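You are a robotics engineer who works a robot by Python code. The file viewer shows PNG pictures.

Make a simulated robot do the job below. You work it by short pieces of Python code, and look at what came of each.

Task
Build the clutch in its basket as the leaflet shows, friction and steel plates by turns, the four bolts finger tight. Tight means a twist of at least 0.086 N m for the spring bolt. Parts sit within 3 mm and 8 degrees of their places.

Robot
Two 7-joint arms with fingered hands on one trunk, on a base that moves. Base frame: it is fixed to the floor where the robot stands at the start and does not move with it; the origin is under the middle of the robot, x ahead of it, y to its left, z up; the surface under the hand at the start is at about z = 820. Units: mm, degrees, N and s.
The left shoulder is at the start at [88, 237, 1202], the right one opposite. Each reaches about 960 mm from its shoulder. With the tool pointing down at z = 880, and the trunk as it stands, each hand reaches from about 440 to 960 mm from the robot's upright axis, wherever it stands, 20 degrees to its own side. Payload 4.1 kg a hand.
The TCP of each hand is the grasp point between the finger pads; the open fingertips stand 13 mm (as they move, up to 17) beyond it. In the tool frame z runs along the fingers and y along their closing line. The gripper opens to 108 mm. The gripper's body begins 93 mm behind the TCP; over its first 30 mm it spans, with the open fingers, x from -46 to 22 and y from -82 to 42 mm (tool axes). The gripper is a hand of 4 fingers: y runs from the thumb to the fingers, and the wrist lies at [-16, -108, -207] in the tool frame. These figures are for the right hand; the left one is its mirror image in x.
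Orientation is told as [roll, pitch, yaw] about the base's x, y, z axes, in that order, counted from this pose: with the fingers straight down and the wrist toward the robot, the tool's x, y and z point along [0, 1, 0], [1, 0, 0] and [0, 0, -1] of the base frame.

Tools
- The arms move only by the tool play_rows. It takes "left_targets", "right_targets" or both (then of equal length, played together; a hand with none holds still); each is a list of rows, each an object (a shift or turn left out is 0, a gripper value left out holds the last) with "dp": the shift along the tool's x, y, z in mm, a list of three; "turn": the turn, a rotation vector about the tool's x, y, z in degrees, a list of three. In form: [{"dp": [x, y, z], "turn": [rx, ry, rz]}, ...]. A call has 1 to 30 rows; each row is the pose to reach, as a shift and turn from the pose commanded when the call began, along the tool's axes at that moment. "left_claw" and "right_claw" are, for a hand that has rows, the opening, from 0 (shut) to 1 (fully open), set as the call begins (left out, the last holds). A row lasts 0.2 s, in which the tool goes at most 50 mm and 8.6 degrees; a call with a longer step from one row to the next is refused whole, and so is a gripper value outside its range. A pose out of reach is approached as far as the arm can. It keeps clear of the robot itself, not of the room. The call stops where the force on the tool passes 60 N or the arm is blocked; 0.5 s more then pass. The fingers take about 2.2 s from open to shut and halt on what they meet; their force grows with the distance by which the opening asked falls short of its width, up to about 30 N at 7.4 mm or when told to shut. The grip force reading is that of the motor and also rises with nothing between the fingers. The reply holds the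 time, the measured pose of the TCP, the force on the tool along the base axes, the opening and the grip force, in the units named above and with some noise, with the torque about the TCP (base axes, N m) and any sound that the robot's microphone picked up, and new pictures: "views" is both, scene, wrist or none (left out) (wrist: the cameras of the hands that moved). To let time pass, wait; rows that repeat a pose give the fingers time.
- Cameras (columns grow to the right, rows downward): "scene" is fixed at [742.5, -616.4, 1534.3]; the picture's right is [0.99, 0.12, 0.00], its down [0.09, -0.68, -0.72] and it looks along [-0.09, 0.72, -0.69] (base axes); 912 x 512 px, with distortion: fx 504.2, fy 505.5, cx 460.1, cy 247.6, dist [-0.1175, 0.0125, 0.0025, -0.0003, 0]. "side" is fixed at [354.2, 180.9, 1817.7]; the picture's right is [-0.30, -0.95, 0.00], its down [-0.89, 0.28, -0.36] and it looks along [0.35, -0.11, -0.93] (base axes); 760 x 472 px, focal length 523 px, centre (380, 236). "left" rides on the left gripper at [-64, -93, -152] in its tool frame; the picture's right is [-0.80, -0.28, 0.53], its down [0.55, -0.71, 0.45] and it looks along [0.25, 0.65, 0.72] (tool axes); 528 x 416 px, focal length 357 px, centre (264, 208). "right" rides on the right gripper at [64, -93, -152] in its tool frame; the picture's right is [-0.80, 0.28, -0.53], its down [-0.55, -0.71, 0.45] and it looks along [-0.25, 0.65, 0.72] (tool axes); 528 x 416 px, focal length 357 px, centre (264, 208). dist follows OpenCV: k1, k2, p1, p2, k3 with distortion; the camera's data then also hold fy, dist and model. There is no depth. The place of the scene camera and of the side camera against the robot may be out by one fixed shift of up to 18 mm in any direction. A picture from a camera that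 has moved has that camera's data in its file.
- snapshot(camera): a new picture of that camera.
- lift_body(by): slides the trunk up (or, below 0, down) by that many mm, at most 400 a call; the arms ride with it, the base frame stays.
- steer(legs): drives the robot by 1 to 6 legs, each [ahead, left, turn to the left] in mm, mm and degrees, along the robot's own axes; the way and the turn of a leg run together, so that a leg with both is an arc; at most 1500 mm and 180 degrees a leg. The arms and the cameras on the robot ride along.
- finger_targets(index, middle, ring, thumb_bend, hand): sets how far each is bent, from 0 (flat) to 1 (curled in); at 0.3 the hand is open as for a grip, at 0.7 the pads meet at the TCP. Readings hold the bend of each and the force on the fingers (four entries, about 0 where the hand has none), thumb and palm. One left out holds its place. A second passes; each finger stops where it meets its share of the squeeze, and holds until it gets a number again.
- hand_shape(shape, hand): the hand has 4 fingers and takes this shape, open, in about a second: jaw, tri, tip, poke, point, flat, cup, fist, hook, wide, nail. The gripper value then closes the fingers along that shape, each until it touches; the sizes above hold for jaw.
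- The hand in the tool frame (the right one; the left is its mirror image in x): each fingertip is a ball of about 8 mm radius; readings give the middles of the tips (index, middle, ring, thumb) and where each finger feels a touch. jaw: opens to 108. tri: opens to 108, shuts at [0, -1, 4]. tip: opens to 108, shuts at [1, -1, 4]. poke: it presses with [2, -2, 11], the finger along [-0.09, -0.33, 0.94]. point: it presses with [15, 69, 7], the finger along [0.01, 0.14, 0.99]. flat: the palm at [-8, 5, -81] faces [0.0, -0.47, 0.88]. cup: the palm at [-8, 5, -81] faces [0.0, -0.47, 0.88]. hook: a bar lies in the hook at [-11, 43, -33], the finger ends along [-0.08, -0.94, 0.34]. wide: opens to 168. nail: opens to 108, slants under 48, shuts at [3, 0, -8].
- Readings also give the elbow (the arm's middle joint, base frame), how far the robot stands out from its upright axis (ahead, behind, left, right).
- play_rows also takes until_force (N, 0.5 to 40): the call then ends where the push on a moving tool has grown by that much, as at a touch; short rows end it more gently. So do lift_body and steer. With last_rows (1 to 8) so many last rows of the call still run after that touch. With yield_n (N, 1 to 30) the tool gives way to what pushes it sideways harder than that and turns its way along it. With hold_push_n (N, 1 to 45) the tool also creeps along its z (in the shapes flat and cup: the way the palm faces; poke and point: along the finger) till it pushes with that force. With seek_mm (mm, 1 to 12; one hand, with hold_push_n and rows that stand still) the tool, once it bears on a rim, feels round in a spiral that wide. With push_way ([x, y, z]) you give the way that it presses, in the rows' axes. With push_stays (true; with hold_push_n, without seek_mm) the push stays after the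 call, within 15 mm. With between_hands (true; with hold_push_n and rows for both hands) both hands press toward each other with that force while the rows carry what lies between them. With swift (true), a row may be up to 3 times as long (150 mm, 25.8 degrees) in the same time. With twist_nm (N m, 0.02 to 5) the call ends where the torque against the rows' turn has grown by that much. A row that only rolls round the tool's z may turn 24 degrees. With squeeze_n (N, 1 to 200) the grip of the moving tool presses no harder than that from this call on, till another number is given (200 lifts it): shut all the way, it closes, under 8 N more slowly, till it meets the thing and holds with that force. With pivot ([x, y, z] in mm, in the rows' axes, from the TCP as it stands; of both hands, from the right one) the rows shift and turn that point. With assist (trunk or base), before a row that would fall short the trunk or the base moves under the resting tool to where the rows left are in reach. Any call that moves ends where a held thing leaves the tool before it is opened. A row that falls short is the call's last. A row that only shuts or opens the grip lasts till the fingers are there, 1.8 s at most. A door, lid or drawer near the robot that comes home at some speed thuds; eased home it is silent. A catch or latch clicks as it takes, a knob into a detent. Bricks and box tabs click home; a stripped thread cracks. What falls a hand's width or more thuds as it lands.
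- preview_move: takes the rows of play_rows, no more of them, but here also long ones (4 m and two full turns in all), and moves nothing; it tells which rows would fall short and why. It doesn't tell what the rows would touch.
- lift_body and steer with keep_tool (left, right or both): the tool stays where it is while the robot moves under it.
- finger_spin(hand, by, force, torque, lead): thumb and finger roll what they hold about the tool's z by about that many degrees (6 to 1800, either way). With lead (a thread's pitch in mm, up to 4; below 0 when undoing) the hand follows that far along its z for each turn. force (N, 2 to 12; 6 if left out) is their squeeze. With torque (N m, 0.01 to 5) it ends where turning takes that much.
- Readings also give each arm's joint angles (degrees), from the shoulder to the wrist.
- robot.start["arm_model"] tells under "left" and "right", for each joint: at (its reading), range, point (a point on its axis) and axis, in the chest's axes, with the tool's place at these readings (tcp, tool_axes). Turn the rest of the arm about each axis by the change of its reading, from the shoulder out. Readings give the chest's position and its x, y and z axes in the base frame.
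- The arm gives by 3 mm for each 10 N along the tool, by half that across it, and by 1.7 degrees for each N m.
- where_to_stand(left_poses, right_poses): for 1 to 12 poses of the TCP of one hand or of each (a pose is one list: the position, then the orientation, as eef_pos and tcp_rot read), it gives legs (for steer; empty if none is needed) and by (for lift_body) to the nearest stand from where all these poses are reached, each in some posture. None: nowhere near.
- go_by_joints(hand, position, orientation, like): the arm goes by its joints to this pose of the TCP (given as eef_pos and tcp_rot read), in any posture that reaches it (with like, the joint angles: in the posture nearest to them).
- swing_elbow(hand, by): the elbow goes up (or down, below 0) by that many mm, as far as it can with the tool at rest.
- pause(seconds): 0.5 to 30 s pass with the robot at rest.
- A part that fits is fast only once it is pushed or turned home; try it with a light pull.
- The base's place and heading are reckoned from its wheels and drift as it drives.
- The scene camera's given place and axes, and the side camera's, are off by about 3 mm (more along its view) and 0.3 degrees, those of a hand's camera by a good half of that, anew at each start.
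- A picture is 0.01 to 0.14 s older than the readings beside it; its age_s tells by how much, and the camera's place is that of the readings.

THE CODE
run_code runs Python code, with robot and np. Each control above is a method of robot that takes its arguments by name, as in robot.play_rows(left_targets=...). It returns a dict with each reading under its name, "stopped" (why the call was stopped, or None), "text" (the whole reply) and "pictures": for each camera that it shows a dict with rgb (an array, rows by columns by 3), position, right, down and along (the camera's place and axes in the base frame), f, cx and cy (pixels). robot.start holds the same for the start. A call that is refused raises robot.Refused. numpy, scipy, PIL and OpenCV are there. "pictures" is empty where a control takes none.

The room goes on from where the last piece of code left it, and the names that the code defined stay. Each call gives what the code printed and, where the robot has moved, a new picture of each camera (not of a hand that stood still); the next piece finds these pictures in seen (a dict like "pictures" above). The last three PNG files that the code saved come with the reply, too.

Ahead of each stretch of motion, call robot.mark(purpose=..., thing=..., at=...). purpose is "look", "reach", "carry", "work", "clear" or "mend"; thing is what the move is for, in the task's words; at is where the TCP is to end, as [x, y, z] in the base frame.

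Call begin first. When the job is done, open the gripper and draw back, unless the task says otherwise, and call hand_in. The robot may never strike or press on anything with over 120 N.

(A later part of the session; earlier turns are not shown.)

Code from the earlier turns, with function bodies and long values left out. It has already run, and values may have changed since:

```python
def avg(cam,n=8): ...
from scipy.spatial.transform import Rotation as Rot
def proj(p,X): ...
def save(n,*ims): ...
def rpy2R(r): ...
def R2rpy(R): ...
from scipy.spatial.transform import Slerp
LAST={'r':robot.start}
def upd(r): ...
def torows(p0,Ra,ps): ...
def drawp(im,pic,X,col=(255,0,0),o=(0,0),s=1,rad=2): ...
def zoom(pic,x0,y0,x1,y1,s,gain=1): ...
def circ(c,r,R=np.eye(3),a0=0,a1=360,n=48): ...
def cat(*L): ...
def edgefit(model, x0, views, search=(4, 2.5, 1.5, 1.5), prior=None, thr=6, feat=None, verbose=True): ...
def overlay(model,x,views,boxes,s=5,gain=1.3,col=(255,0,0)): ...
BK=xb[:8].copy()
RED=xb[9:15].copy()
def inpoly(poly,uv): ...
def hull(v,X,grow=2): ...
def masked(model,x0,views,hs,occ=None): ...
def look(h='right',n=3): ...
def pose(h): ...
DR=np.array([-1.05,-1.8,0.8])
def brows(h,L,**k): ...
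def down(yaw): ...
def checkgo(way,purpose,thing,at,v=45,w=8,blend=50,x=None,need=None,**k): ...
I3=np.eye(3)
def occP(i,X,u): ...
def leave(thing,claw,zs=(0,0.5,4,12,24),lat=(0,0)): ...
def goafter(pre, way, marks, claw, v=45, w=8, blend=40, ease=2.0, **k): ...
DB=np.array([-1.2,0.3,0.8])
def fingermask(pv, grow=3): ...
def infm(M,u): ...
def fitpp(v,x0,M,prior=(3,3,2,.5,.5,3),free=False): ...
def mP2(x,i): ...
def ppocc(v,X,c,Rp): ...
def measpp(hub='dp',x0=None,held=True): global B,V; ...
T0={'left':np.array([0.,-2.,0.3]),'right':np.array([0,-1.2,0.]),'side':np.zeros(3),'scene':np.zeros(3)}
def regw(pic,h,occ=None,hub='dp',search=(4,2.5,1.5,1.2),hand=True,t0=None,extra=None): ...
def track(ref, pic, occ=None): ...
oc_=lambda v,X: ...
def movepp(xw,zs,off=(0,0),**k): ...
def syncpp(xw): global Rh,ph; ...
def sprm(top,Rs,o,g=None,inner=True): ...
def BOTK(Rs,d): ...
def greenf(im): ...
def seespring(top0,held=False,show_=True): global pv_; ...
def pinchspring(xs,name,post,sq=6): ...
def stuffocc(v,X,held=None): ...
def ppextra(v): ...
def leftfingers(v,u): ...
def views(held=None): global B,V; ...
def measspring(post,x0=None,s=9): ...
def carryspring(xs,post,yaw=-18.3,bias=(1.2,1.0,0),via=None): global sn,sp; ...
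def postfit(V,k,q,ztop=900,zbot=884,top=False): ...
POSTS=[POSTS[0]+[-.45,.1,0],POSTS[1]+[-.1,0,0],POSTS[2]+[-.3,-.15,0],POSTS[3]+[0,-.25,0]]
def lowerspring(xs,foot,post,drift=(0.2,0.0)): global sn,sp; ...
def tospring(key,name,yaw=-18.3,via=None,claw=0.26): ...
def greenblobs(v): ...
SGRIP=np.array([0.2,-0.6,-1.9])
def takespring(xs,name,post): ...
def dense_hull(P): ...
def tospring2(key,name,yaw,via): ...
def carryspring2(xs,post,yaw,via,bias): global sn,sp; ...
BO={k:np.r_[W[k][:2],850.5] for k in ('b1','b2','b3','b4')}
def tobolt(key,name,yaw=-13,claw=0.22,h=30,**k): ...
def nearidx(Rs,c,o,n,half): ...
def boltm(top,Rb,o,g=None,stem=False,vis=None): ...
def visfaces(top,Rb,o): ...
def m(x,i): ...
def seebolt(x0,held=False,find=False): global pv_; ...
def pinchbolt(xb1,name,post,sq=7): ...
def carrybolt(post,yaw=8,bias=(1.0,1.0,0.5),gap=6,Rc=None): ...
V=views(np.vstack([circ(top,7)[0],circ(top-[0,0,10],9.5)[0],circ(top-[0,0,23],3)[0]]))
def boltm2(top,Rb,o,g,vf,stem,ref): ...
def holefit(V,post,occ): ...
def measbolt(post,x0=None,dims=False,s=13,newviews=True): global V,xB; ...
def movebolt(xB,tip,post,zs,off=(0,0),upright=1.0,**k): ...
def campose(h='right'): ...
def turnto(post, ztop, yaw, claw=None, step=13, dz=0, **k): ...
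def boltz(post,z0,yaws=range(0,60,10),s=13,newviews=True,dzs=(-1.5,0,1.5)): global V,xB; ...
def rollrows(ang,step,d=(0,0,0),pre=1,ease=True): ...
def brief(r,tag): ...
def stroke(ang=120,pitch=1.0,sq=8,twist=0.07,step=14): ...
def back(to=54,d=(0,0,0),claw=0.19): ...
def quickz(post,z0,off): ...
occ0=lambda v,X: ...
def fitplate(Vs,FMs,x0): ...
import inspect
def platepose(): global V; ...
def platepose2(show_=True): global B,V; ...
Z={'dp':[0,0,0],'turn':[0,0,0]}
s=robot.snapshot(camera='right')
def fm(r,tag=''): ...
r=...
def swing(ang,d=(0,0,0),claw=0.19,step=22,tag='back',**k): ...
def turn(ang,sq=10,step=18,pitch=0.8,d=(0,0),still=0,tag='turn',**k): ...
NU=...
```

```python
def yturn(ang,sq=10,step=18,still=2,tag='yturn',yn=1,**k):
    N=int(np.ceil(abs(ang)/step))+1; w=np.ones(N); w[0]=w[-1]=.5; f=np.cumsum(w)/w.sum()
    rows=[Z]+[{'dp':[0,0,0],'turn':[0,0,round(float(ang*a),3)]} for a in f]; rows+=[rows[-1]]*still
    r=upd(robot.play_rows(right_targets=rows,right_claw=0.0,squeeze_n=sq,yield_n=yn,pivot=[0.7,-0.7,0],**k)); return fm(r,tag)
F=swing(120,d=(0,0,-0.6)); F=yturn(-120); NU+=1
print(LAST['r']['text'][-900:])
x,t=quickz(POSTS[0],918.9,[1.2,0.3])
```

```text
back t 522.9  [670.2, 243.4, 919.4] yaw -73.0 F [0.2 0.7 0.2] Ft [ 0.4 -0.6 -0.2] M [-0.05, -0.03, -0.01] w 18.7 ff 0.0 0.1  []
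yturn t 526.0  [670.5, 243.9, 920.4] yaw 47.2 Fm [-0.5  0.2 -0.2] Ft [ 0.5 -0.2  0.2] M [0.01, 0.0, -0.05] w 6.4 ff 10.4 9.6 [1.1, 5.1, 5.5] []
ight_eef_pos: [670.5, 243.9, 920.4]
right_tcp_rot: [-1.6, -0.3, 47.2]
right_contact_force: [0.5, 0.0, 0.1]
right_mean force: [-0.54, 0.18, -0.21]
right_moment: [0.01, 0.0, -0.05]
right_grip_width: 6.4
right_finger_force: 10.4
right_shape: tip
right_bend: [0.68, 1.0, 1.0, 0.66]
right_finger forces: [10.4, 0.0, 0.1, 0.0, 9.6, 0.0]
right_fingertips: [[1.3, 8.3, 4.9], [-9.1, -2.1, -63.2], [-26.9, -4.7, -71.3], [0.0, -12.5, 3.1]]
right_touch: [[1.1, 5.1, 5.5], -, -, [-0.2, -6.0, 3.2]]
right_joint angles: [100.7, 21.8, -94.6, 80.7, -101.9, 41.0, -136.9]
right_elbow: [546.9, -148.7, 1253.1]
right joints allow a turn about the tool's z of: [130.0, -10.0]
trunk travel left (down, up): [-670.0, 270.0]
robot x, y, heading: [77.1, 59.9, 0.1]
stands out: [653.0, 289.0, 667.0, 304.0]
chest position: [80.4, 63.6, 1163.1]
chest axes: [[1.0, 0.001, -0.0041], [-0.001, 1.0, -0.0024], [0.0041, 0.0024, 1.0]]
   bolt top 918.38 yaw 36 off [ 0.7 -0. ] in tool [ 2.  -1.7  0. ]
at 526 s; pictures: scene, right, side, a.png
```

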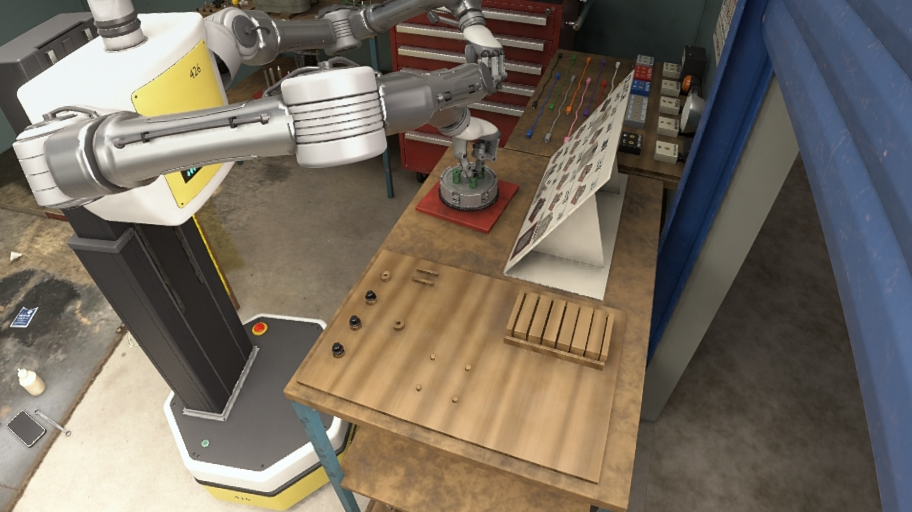

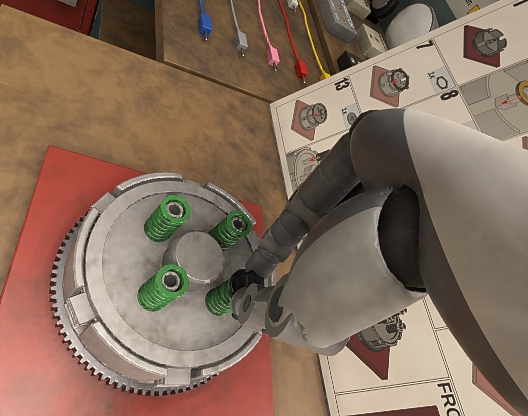

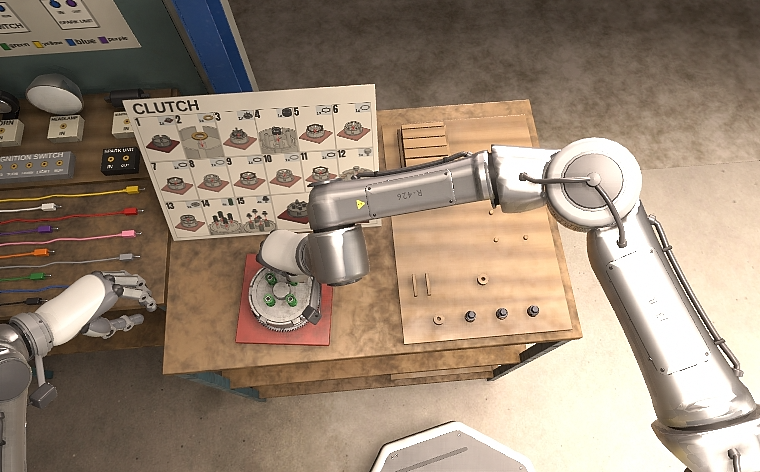

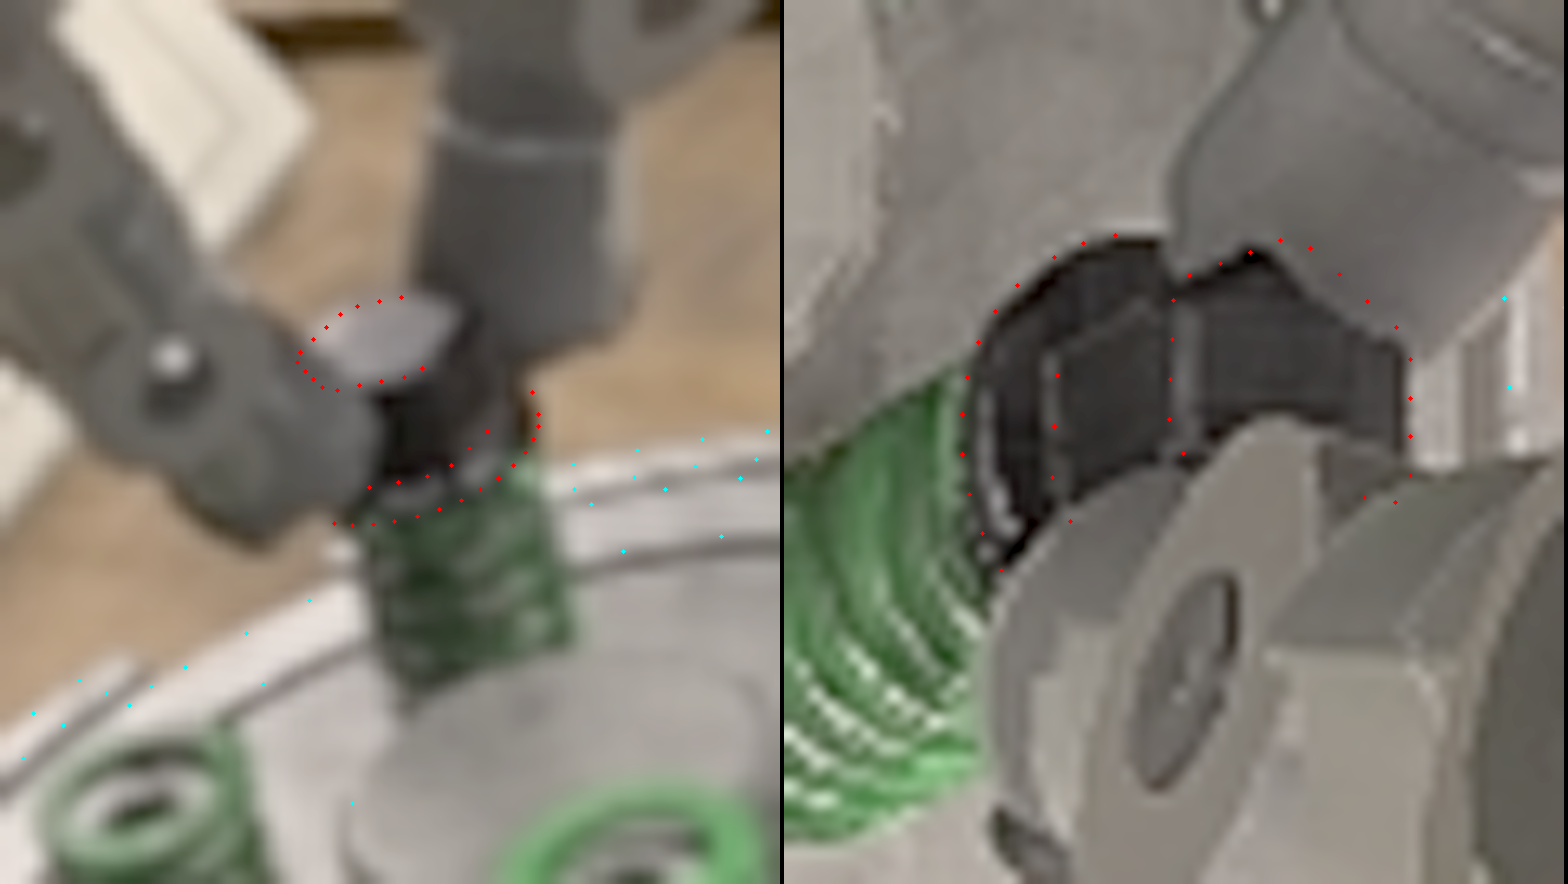

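```python
PV=np.array([1.0,-0.9,0.0])
def swing2(yaw,zt=None,claw=0.19,step=22,tag='back',gz=0.6,dxy=(0,0),quiet=False):
    # open, and swing about the bolt's axis to an upright pose at this yaw; zt: wanted TCP height (reading)
    p,R=pose('right'); piv=p+R@PV; y0=R2rpy(R)[2]; ang=yaw-y0
    N=int(np.ceil(abs(ang)/step))+1; w=np.ones(N); w[0]=w[-1]=.5; f=np.cumsum(w)/w.sum()
    dz=0 if zt is None else np.clip((zt-p[2])*gz,-2.5,2.5); d=np.array([dxy[0],dxy[1],dz])
    L=[]
    for i,a in enumerate(np.r_[0,0,f]):
        if i==0: L.append((p,R)); continue
        Q=down(y0+ang*a); L.append((piv+d*min(1,a*1.5)-Q@PV,Q))
    # the first roll is small, so it can take the tilt correction along
    L=[L[0]]+[(piv-down(y0+np.sign(ang)*min(6,abs(ang)*f[0]*.5))@PV,down(y0+np.sign(ang)*min(6,abs(ang)*f[0]*.5)))]+L[2:]
    r=upd(robot.play_rows(right_targets=torows(p,R,L),right_claw=claw))
    return np.array(r['right_contact_force']) if quiet else fm(r,tag)
def yturn(ang,sq=10,step=18,still=2,tag='yturn',yn=1,**k):
    N=int(np.ceil(abs(ang)/step))+1; w=np.ones(N); w[0]=w[-1]=.5; f=np.cumsum(w)/w.sum()
    rows=[Z]+[{'dp':[0,0,0],'turn':[0,0,round(float(ang*a),3)]} for a in f]; rows+=[rows[-1]]*still
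    r=upd(robot.play_rows(right_targets=rows,right_claw=0.0,squeeze_n=sq,yield_n=yn,pivot=PV.tolist(),**k)); print('      rot',r['right_tcp_rot'],end=' '); return fm(r,tag)
zt=919.3
for k in range(4):
    zt+=0.267
    F=swing2(-73,zt)
    if np.linalg.norm(F)>3.5: break
    F=yturn(-120,still=1); NU+=1
    if np.linalg.norm(F[:2])>4 or LAST['r']['stopped']: break
print(NU)
x,t=quickz(POSTS[0],918.5+(NU-6)*.267,[1.0,0.2])
```

```text
back t 529.1  [668.9, 242.8, 921.8] yaw -73.1 F [ 0.2 -0.9 -0.4] Ft [-0.1  0.9  0.4] M [-0.04, 0.0, -0.02] w 24.2 ff 0.0 0.1  []
      rot [-1.4, 0.1, 46.9] yturn t 532.6  [669.1, 244.6, 920.7] yaw 46.9 F [-2.3 -0.8  0.1] Ft [ 1.1 -2.2 -0.1] M [0.0, 0.02, 0.0] w 8.3 ff 9.3 10.4 [0.5, 6.2, 4.3] []
back t 535.7  [668.3, 243.1, 920.2] yaw -73.0 F [-0.5 -0.9  0. ] Ft [-0.7  0.7 -0. ] M [0.0, 0.0, 0.01] w 22.5 ff 0.1 0.0  []
      rot [-1.7, -0.2, 47.2] yturn t 539.0  [670.6, 243.7, 921.9] yaw 47.2 F [-0.4  0.6 -0.1] Ft [0.7 0.2 0.1] M [0.02, 0.0, -0.02] w 9.5 ff 9.0 8.7 [1.1, 4.7, 4.4] []
back t 542.1  [667.7, 242.2, 920.3] yaw -73.1 F [-0.9 -1.1 -0.2] Ft [-1.2  0.8  0.2] M [0.02, 0.0, -0.03] w 21.1 ff 0.1 0.0  []
      rot [-1.5, -0.3, 47.3] yturn t 545.4  [670.7, 244.5, 921.6] yaw 47.3 F [ 0.6  0.7 -0.1] Ft [0.  0.9 0.1] M [-0.01, -0.01, -0.02] w 9.8 ff 9.0 8.2 [1.0, 5.3, 4.3] []
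back t 548.5  [668.1, 243.2, 920.6] yaw -73.2 F [ 0.  -0.1  0.2] Ft [-0.   0.1 -0.2] M [-0.05, 0.01, -0.01] w 20.4 ff 0.0 0.0  []
      rot [-1.5, 0.3, 47.2] yturn t 551.4  [669.8, 243.8, 923.4] yaw 47.2 F [-0.4 -0.4 -0.3] Ft [ 0.  -0.6  0.3] M [0.0, -0.02, -0.04] w 9.2 ff 9.3 9.7 [1.3, 6.0, 5.0] []
10
   bolt top 919.92 yaw 43 off [1.5 0.5] in tool [ 0.5 -0.1  1.3]
at 551 s; pictures: scene, side, a.png
```

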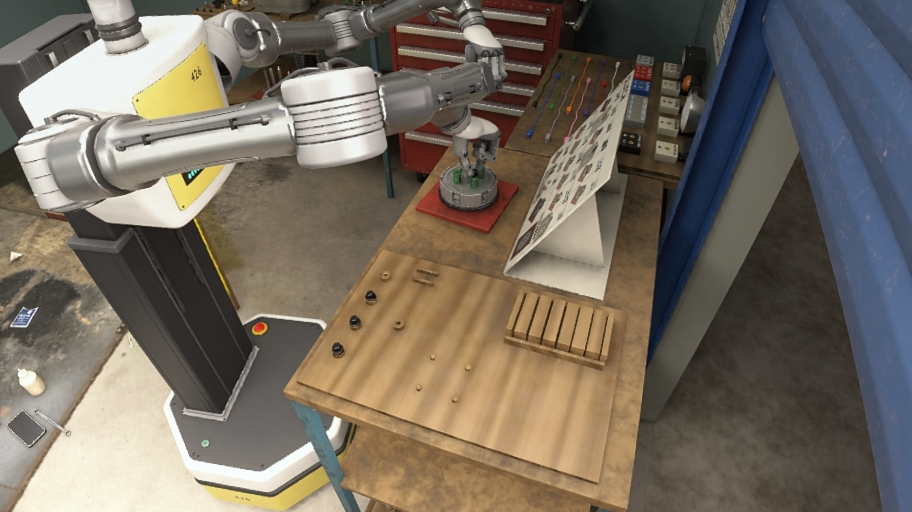

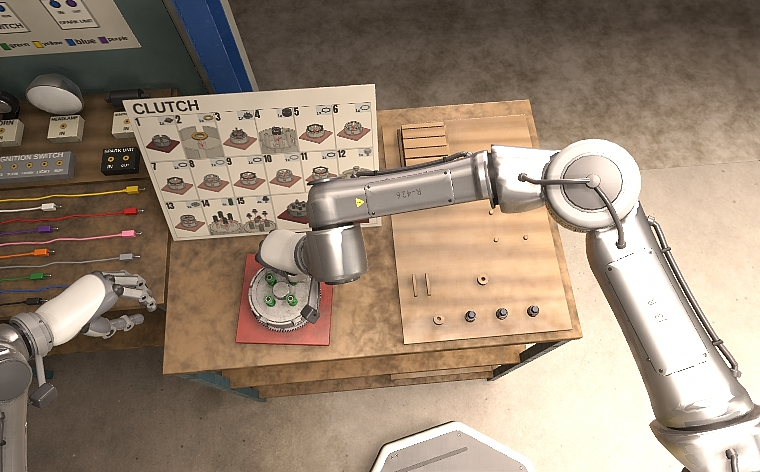

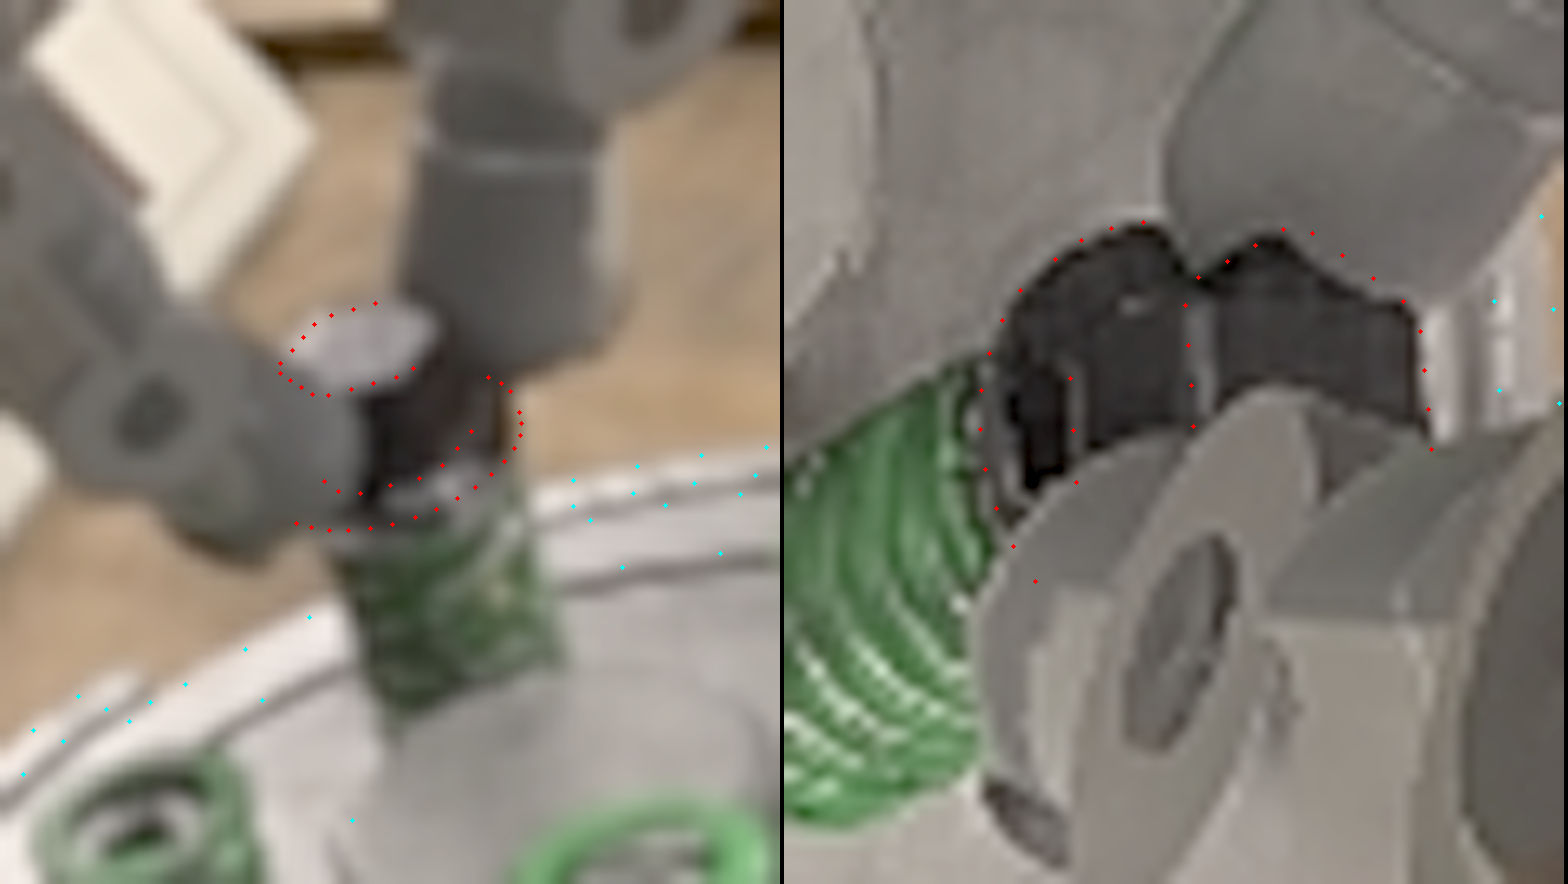

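```python
zt=920.6
for k in range(6):
    zt+=0.267
    F=swing2(-73,zt)
    if np.linalg.norm(F)>3.5: break
    F=yturn(-120,still=1); NU+=1
    if np.linalg.norm(F[:2])>4 or LAST['r']['stopped']: break
    if k in (2,): x,t=quickz(POSTS[0],919.7+(NU-10)*.267,[1.2,0.3])
print(NU)
x,t=quickz(POSTS[0],919.7+(NU-10)*.267,[1.2,0.3])
```

```text
back t 554.5  [667.7, 245.1, 921.7] yaw -73.0 F [-0.4 -0.1 -0.3] Ft [-0.4 -0.   0.3] M [-0.01, -0.03, -0.01] w 20.8 ff 0.1 0.0  []
      rot [-1.3, -0.5, 47.1] yturn t 557.6  [670.6, 244.3, 922.2] yaw 47.1 F [ 0.3 -0.8  0.5] Ft [-0.8 -0.4 -0.5] M [-0.01, 0.01, 0.02] w 7.0 ff 9.9 9.8 [0.9, 5.5, 4.9] []
back t 560.8  [668.0, 242.7, 921.7] yaw -72.9 F [-0.5  0.2  0.4] Ft [-0.4 -0.3 -0.4] M [0.01, 0.03, 0.01] w 20.4 ff 0.0 0.0  []
      rot [-1.4, 0.2, 47.1] yturn t 563.7  [670.5, 243.9, 922.8] yaw 47.1 F [-0.2 -0.3 -0.2] Ft [-0.1 -0.4  0.2] M [-0.01, -0.03, 0.0] w 7.0 ff 9.5 9.2 [1.3, 4.8, 5.6] []
back t 566.8  [668.8, 242.2, 922.8] yaw -73.0 F [0.5 0.2 0.4] Ft [ 0.5 -0.  -0.4] M [-0.01, 0.02, -0.04] w 19.7 ff 0.0 0.1  []
      rot [-1.3, -0.2, 47.1] yturn t 569.9  [670.4, 243.6, 921.8] yaw 47.1 F [0.  0.5 0.3] Ft [ 0.3  0.4 -0.3] M [0.01, 0.02, -0.01] w 8.4 ff 9.0 9.0 [1.0, 5.9, 4.5] []
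   bolt top 920.71 yaw 37 off [ 0.5 -0.2] in tool [ 1.  -1.4  0.1]
back t 573.0  [667.5, 244.6, 923.6] yaw -73.3 F [ 1.1 -0.3  0.2] Ft [ 1.   0.6 -0.2] M [-0.01, -0.03, 0.01] w 21.7 ff 0.1 0.0  []
      rot [-1.5, -0.1, 47.0] yturn t 576.3  [669.1, 244.2, 924.0] yaw 47.0 F [ 0.9 -2.   0.1] Ft [-2.  -0.8 -0. ] M [-0.01, 0.02, -0.05] w 8.9 ff 8.9 9.4 [1.0, 6.1, 3.0] []
back t 579.3  [668.1, 243.1, 923.6] yaw -73.4 F [-0.1 -0.4  0.3] Ft [-0.2  0.4 -0.3] M [0.01, 0.01, 0.03] w 20.2 ff 0.0 0.0  []
      rot [-1.6, -0.2, 47.3] yturn t 582.2  [670.9, 244.0, 924.1] yaw 47.3 F [ 1.4 -1.5 -0.6] Ft [-2.  -0.2  0.7] M [0.0, -0.03, -0.02] w 9.9 ff 8.9 8.5 [0.8, 7.2, 4.6] []
back t 585.4  [668.6, 242.5, 923.0] yaw -73.2 F [-0.3  0.   0.7] Ft [-0.3 -0.1 -0.7] M [0.03, 0.02, -0.02] w 23.2 ff 0.0 0.0  []
      rot [-1.4, -0.4, 47.4] yturn t 588.5  [670.1, 242.5, 923.8] yaw 47.4 F [ 0.8 -0.1 -0.5] Ft [-0.6  0.5  0.5] M [-0.04, 0.04, 0.03] w 8.6 ff 8.9 8.6 [2.6, 5.2, 4.3] []
16
   bolt top 921.85 yaw 11 off [-0.  -0.7] in tool [ 2.2 -2.3 -0.1]
at 589 s; pictures: scene, side, a.png
```

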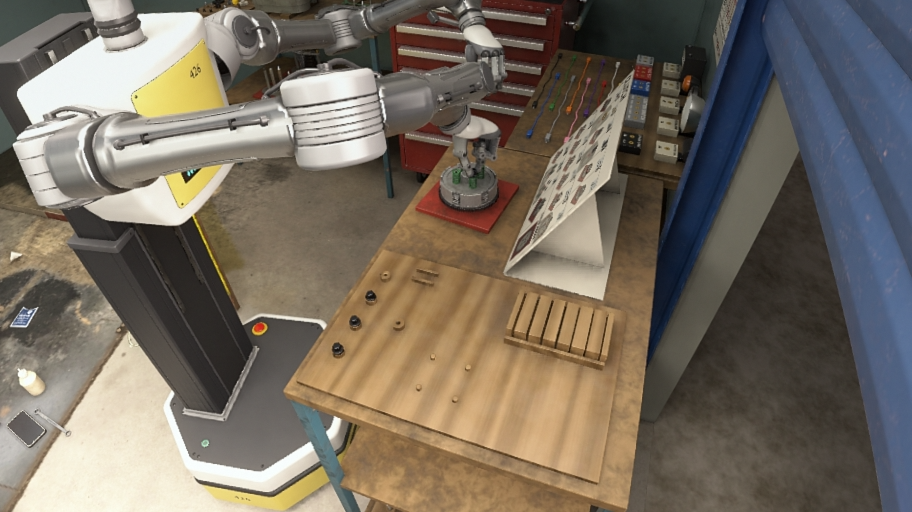

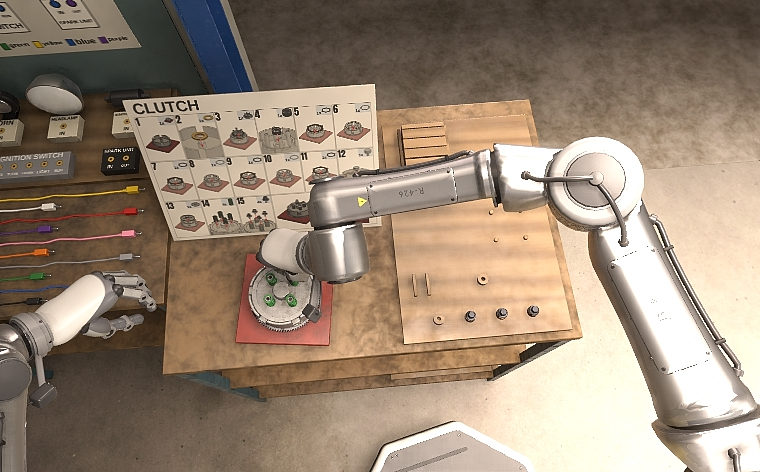

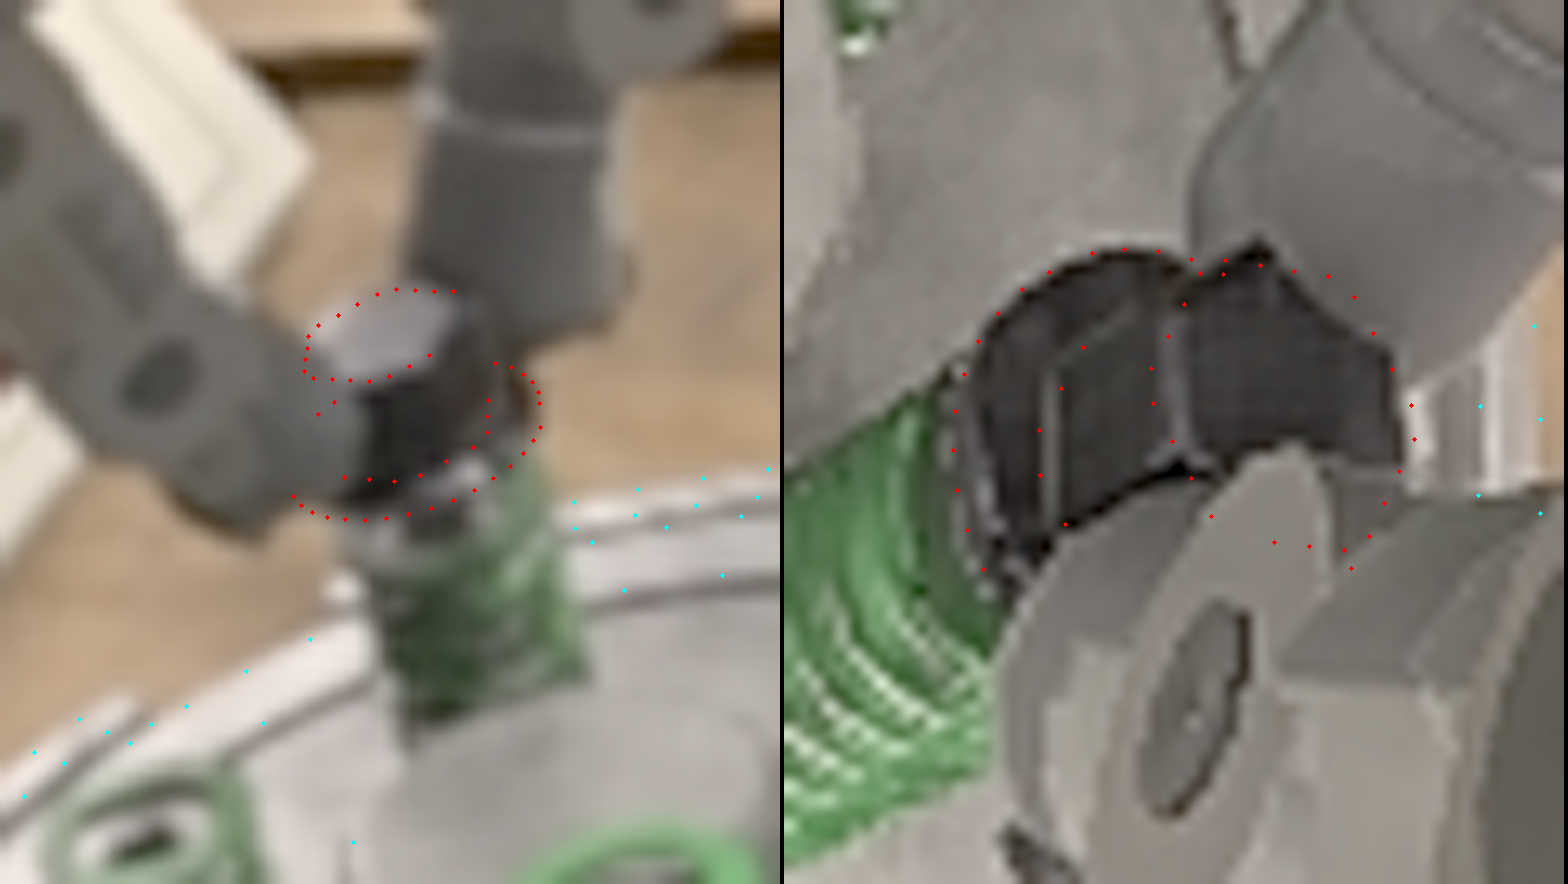

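```python
r=brows('right',[[0,0,z_] for z_ in (1,2,3.5,5.5,8,11,15)],until_force=2.0); fm(r)
pv=avg('right',4); pl=avg('left',4)
save('a.png',zoom(pv,205,235,295,325,9,1.8),zoom(pl,360,90,440,170,10,1.4))
```

```text
t 590.8 stop None | right [670.0, 243.0, 938.2] [-1.3, -0.4, 47.3] F [0.2, 0.4, -0.2] M [0.0, 0.0, 0.03] w 8.8 gf 10.0 [9.0, 0.0, 0.0, 0.1, 8.7, 0.1]
    ["right joints allow a turn about the tool's z of: [130.0, -10.0]"]
 t 590.8  [670.0, 243.0, 938.2] yaw 47.3 F [ 0.2  0.4 -0.2] Ft [0.1 0.4 0.2] M [0.0, 0.0, 0.03] w 8.8 ff 9.0 8.7 [1.6, 5.2, 3.6] []
at 591 s; pictures: scene, right, side, a.png
```

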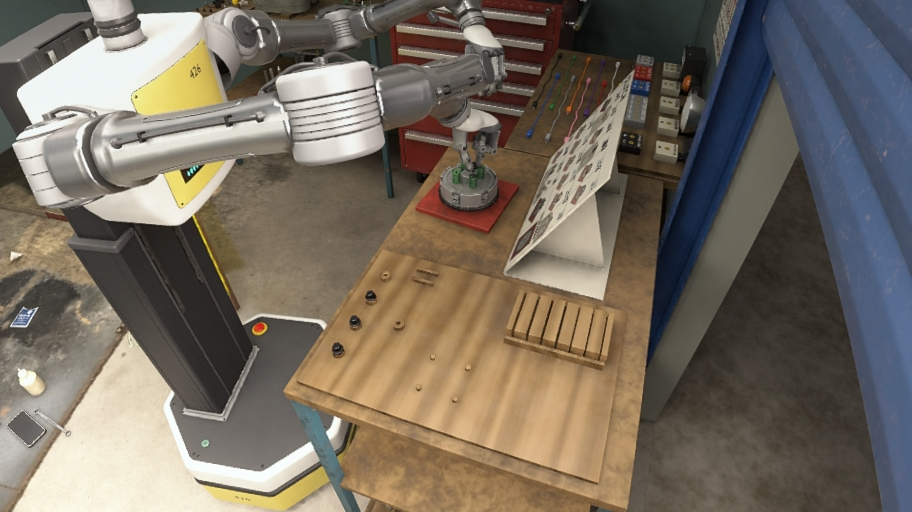

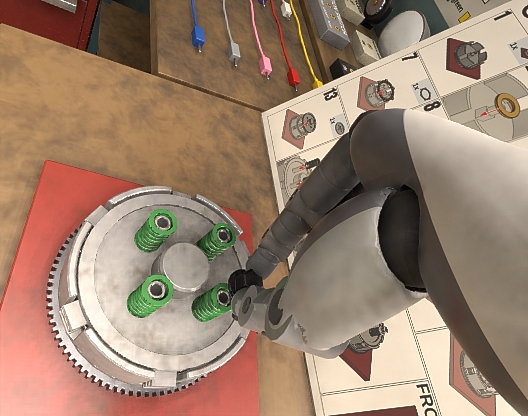

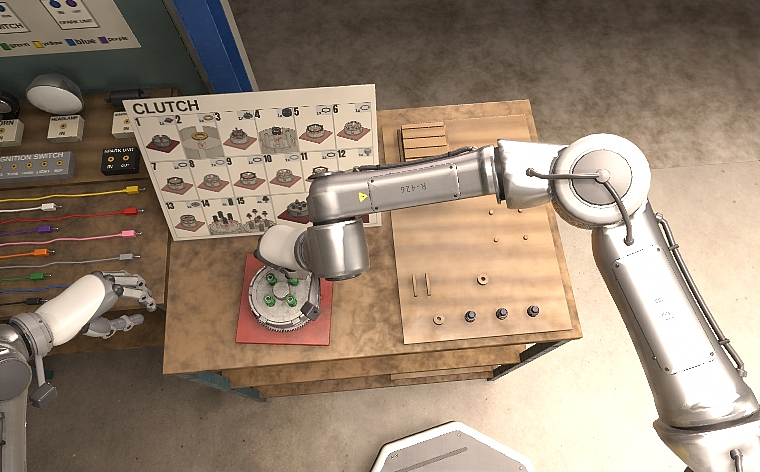

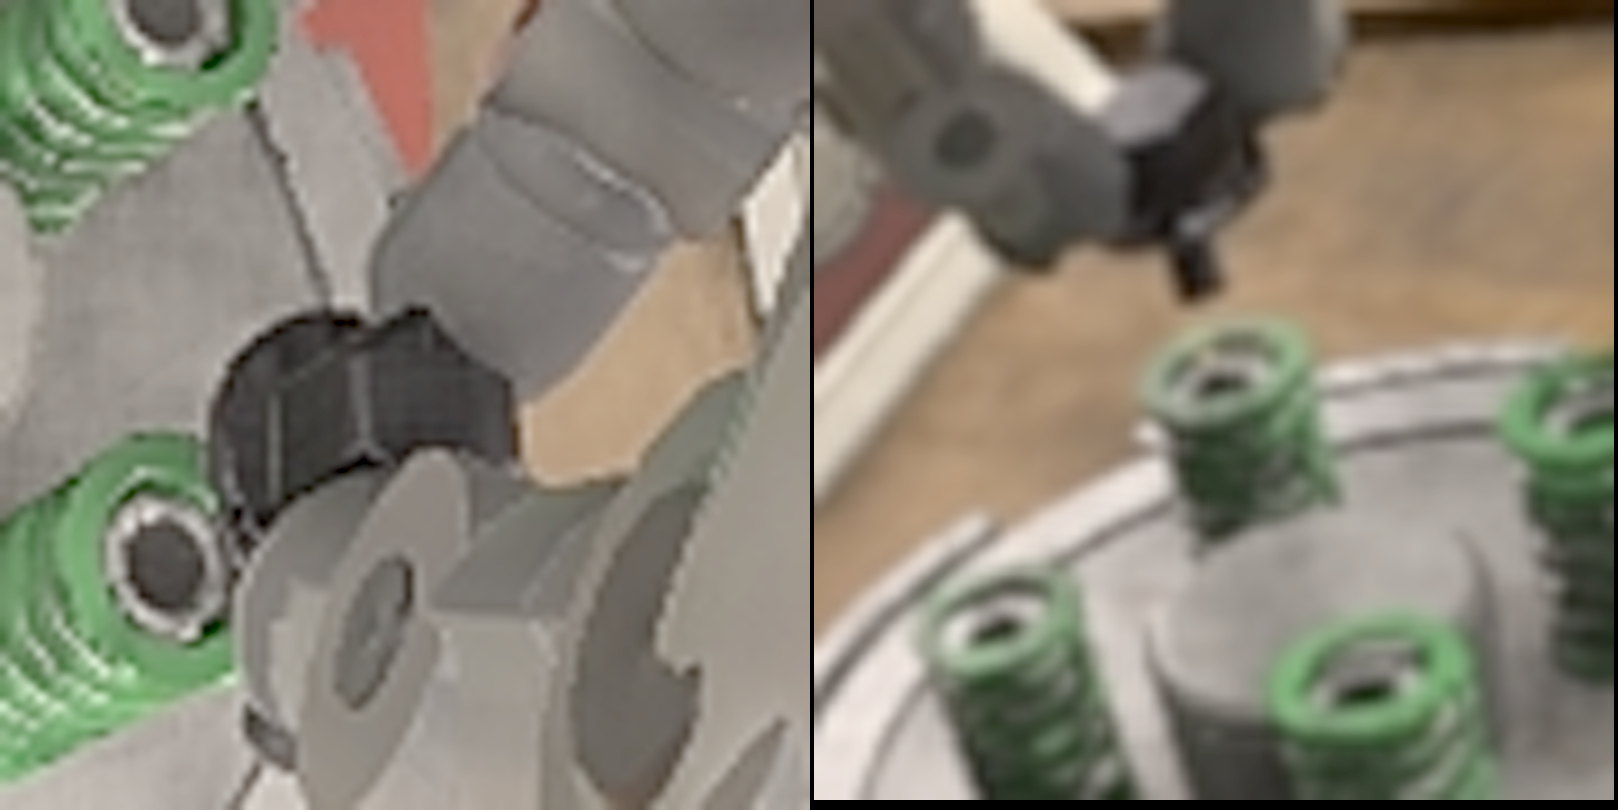

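```python
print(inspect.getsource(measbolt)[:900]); print(RED,BK,SGRIP)
p,R=pose('right')
xB,tip=measbolt(POSTS[0],np.r_[p-DR+T0['right']+R@[1.8,-1.5,0],0,0,38])
```

```text
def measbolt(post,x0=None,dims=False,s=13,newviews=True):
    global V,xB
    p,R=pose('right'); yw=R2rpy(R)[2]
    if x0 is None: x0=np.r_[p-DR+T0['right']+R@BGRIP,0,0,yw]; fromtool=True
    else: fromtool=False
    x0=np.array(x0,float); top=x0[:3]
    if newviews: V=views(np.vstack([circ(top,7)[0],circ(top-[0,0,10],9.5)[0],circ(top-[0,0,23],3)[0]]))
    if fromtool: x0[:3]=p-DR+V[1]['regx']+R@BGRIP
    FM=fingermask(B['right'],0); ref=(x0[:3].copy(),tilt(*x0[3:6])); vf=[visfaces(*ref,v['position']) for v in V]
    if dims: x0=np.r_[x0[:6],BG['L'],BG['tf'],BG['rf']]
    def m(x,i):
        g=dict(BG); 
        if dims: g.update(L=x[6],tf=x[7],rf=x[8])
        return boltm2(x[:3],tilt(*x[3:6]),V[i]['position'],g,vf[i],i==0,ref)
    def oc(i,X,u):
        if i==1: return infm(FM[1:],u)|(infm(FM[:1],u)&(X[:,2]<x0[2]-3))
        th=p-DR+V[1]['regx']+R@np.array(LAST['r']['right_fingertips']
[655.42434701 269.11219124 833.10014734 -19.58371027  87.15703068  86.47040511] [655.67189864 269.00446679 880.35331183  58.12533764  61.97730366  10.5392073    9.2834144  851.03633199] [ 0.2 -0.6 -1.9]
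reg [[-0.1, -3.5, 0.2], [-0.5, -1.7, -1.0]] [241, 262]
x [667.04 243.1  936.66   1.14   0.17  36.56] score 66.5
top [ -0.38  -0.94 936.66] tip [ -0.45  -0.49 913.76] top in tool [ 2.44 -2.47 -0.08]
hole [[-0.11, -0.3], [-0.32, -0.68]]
at 591 s; pictures: a.png
```

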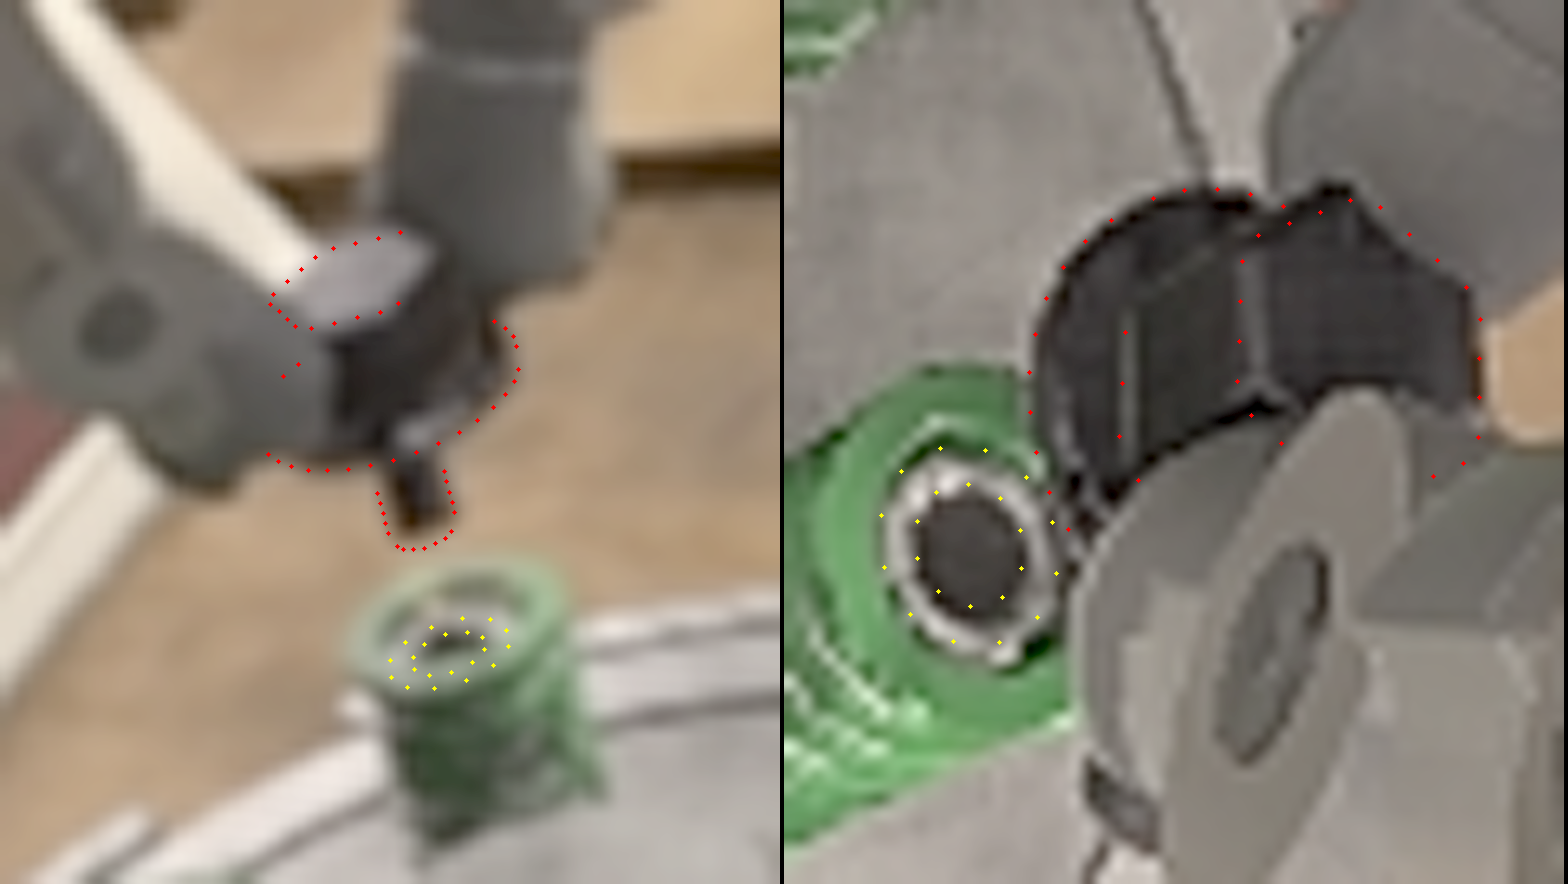

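```python
p,R=pose('right'); pw=p-DR+V[1]['regx']; btop=R.T@(xB[:3]-pw); btip=R.T@(tip-pw); print(btop,btip)
n=(btop-btip)/np.linalg.norm(btop-btip); Rg=down(-3); Rg=Rot.from_rotvec(np.cross(Rg@n,[0,0,1])).as_matrix()@Rg; print(R2rpy(Rg))
H1=np.r_[BO['b1'][:2]+DB[:2],842.0]; hov=H1+[0,0,11]-Rg@btip; d=(hov-p)*[1,1,0]; d/=np.linalg.norm(d); sl=Slerp([0,1],Rot.from_matrix([R,Rg]))
way=[(p+d*25+[0,0,12],sl(.08).as_matrix()),(p+d*110+[0,0,8],sl(.5).as_matrix()),(hov-d*25+[0,0,26],Rg),(hov,Rg)]
r=checkgo(way,'mend','spring bolt 1 (back into its holder)',H1+[0,0,11],blend=[20,60,25],hold=1)
pv_=look(n=4); u=proj(pv_,np.array([H1]))[0].round().astype(int); b=(u[0]-45,u[1]-45,u[0]+45,u[1]+45); im=zoom(pv_,*b,10,1.3)
drawp(im,pv_,cat(circ(H1,10.4,n=24),circ(H1,3,n=12))[0],(255,0,0),b[:2],10,2); save('a.png',im)
```

```text
[ 2.44201357 -2.46900475 -0.08246328] [ 3.30162772 -2.3353583  22.80100678]
[-2.15077824  0.33430477 -3.00627535]
10 {'hand-leaflet': 154, 'hand-rack': 1008, 'hand-table': 7, 'hand-lefthand': 164, 'hand-posts': 31}
every row is in reach
t 593.5 stop None | right [528.0, 3.8, 876.6] [-2.5, 0.5, -3.0] F [-0.5, 0.5, -0.6] M [0.0, -0.02, -0.01] w 9.4 gf 10.4 [9.3, 0.1, 0.0, 0.1, 9.2, 0.0]
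    ["right joints allow a turn about the tool's z of: [270.0, -170.0]"]
[[0.1, 9.0, 3.7], [-9.4, -1.7, -62.6], [-27.1, -3.7, -70.5], [0.0, -13.0, 3.6]] [102.0, 36.5, -102.6, 128.8, -125.3, 80.2, -56.0] [531.6, -244.9, 1284.5]
at 593 s; pictures: scene, right, side, a.png
```

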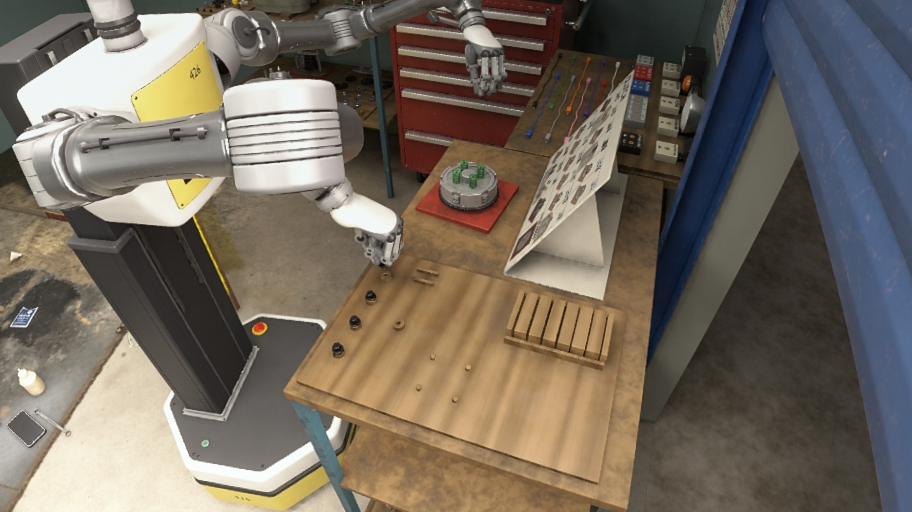

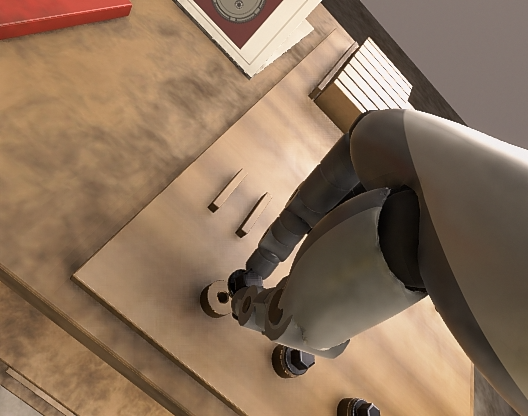

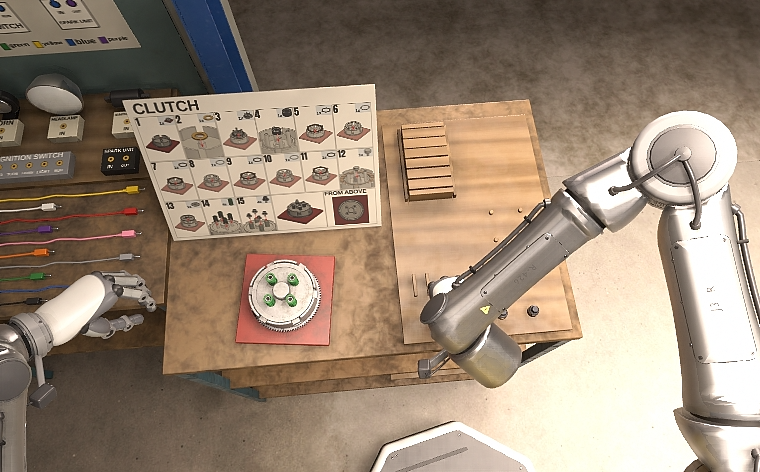

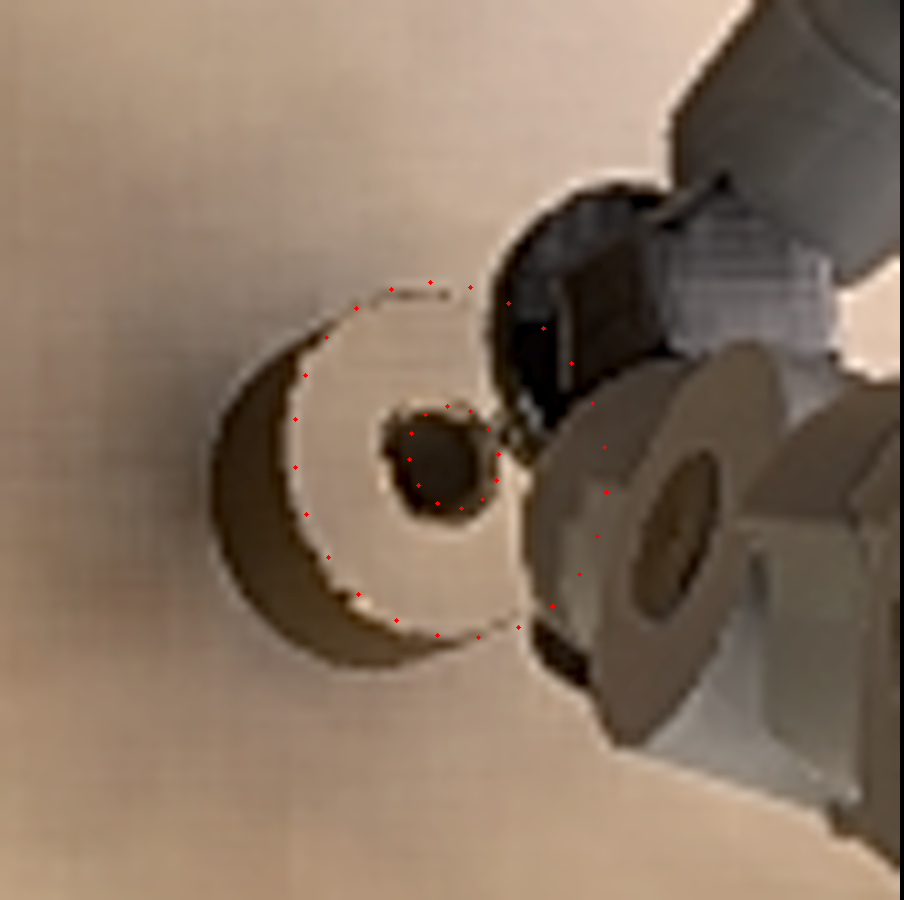

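```python
p,R=pose('right'); o=pv_['position']; FM=fingermask(pv_,1); bt=p+R@btop
bh=hull(pv_,np.vstack([circ(bt,7)[0],circ(bt-[0,0,10.5],9.6)[0]]),2)
def mh_(x,i):
    k=nearidx(I3,H1,o,32,6); X,T=circ([x[0],x[1],830.0],x[3],n=32); k2=nearidx(I3,H1,o,32,6); X2,T2=circ(x[:3],x[3],n=32)
    return cat((X[k],T[k]),(X2[k2],T2[k2]),circ(x[:3],x[4],n=16))
x0=np.r_[H1[:2],840,10.4,3.6]; mm=masked(mh_,x0,[pv_],['x'],lambda i,X,u:infm(FM,u)|inpoly(bh,u))
xh=edgefit(mm,x0,[pv_],search=(3,2,1.2),prior=(2,2,2,.5,.5)); print(xh, 'tip',p+R@btip)
save('a.png',*overlay(mm,xh,[pv_],[b],10,1.3))
```

```text
fit [528.08   4.8  840.01  10.24   3.86] n [41] med 0.1
[528.07632942   4.80031309 840.00724238  10.23992842   3.86346405] tip [526.49550314   6.24168841 853.51048723]
at 593 s; pictures: a.png
```

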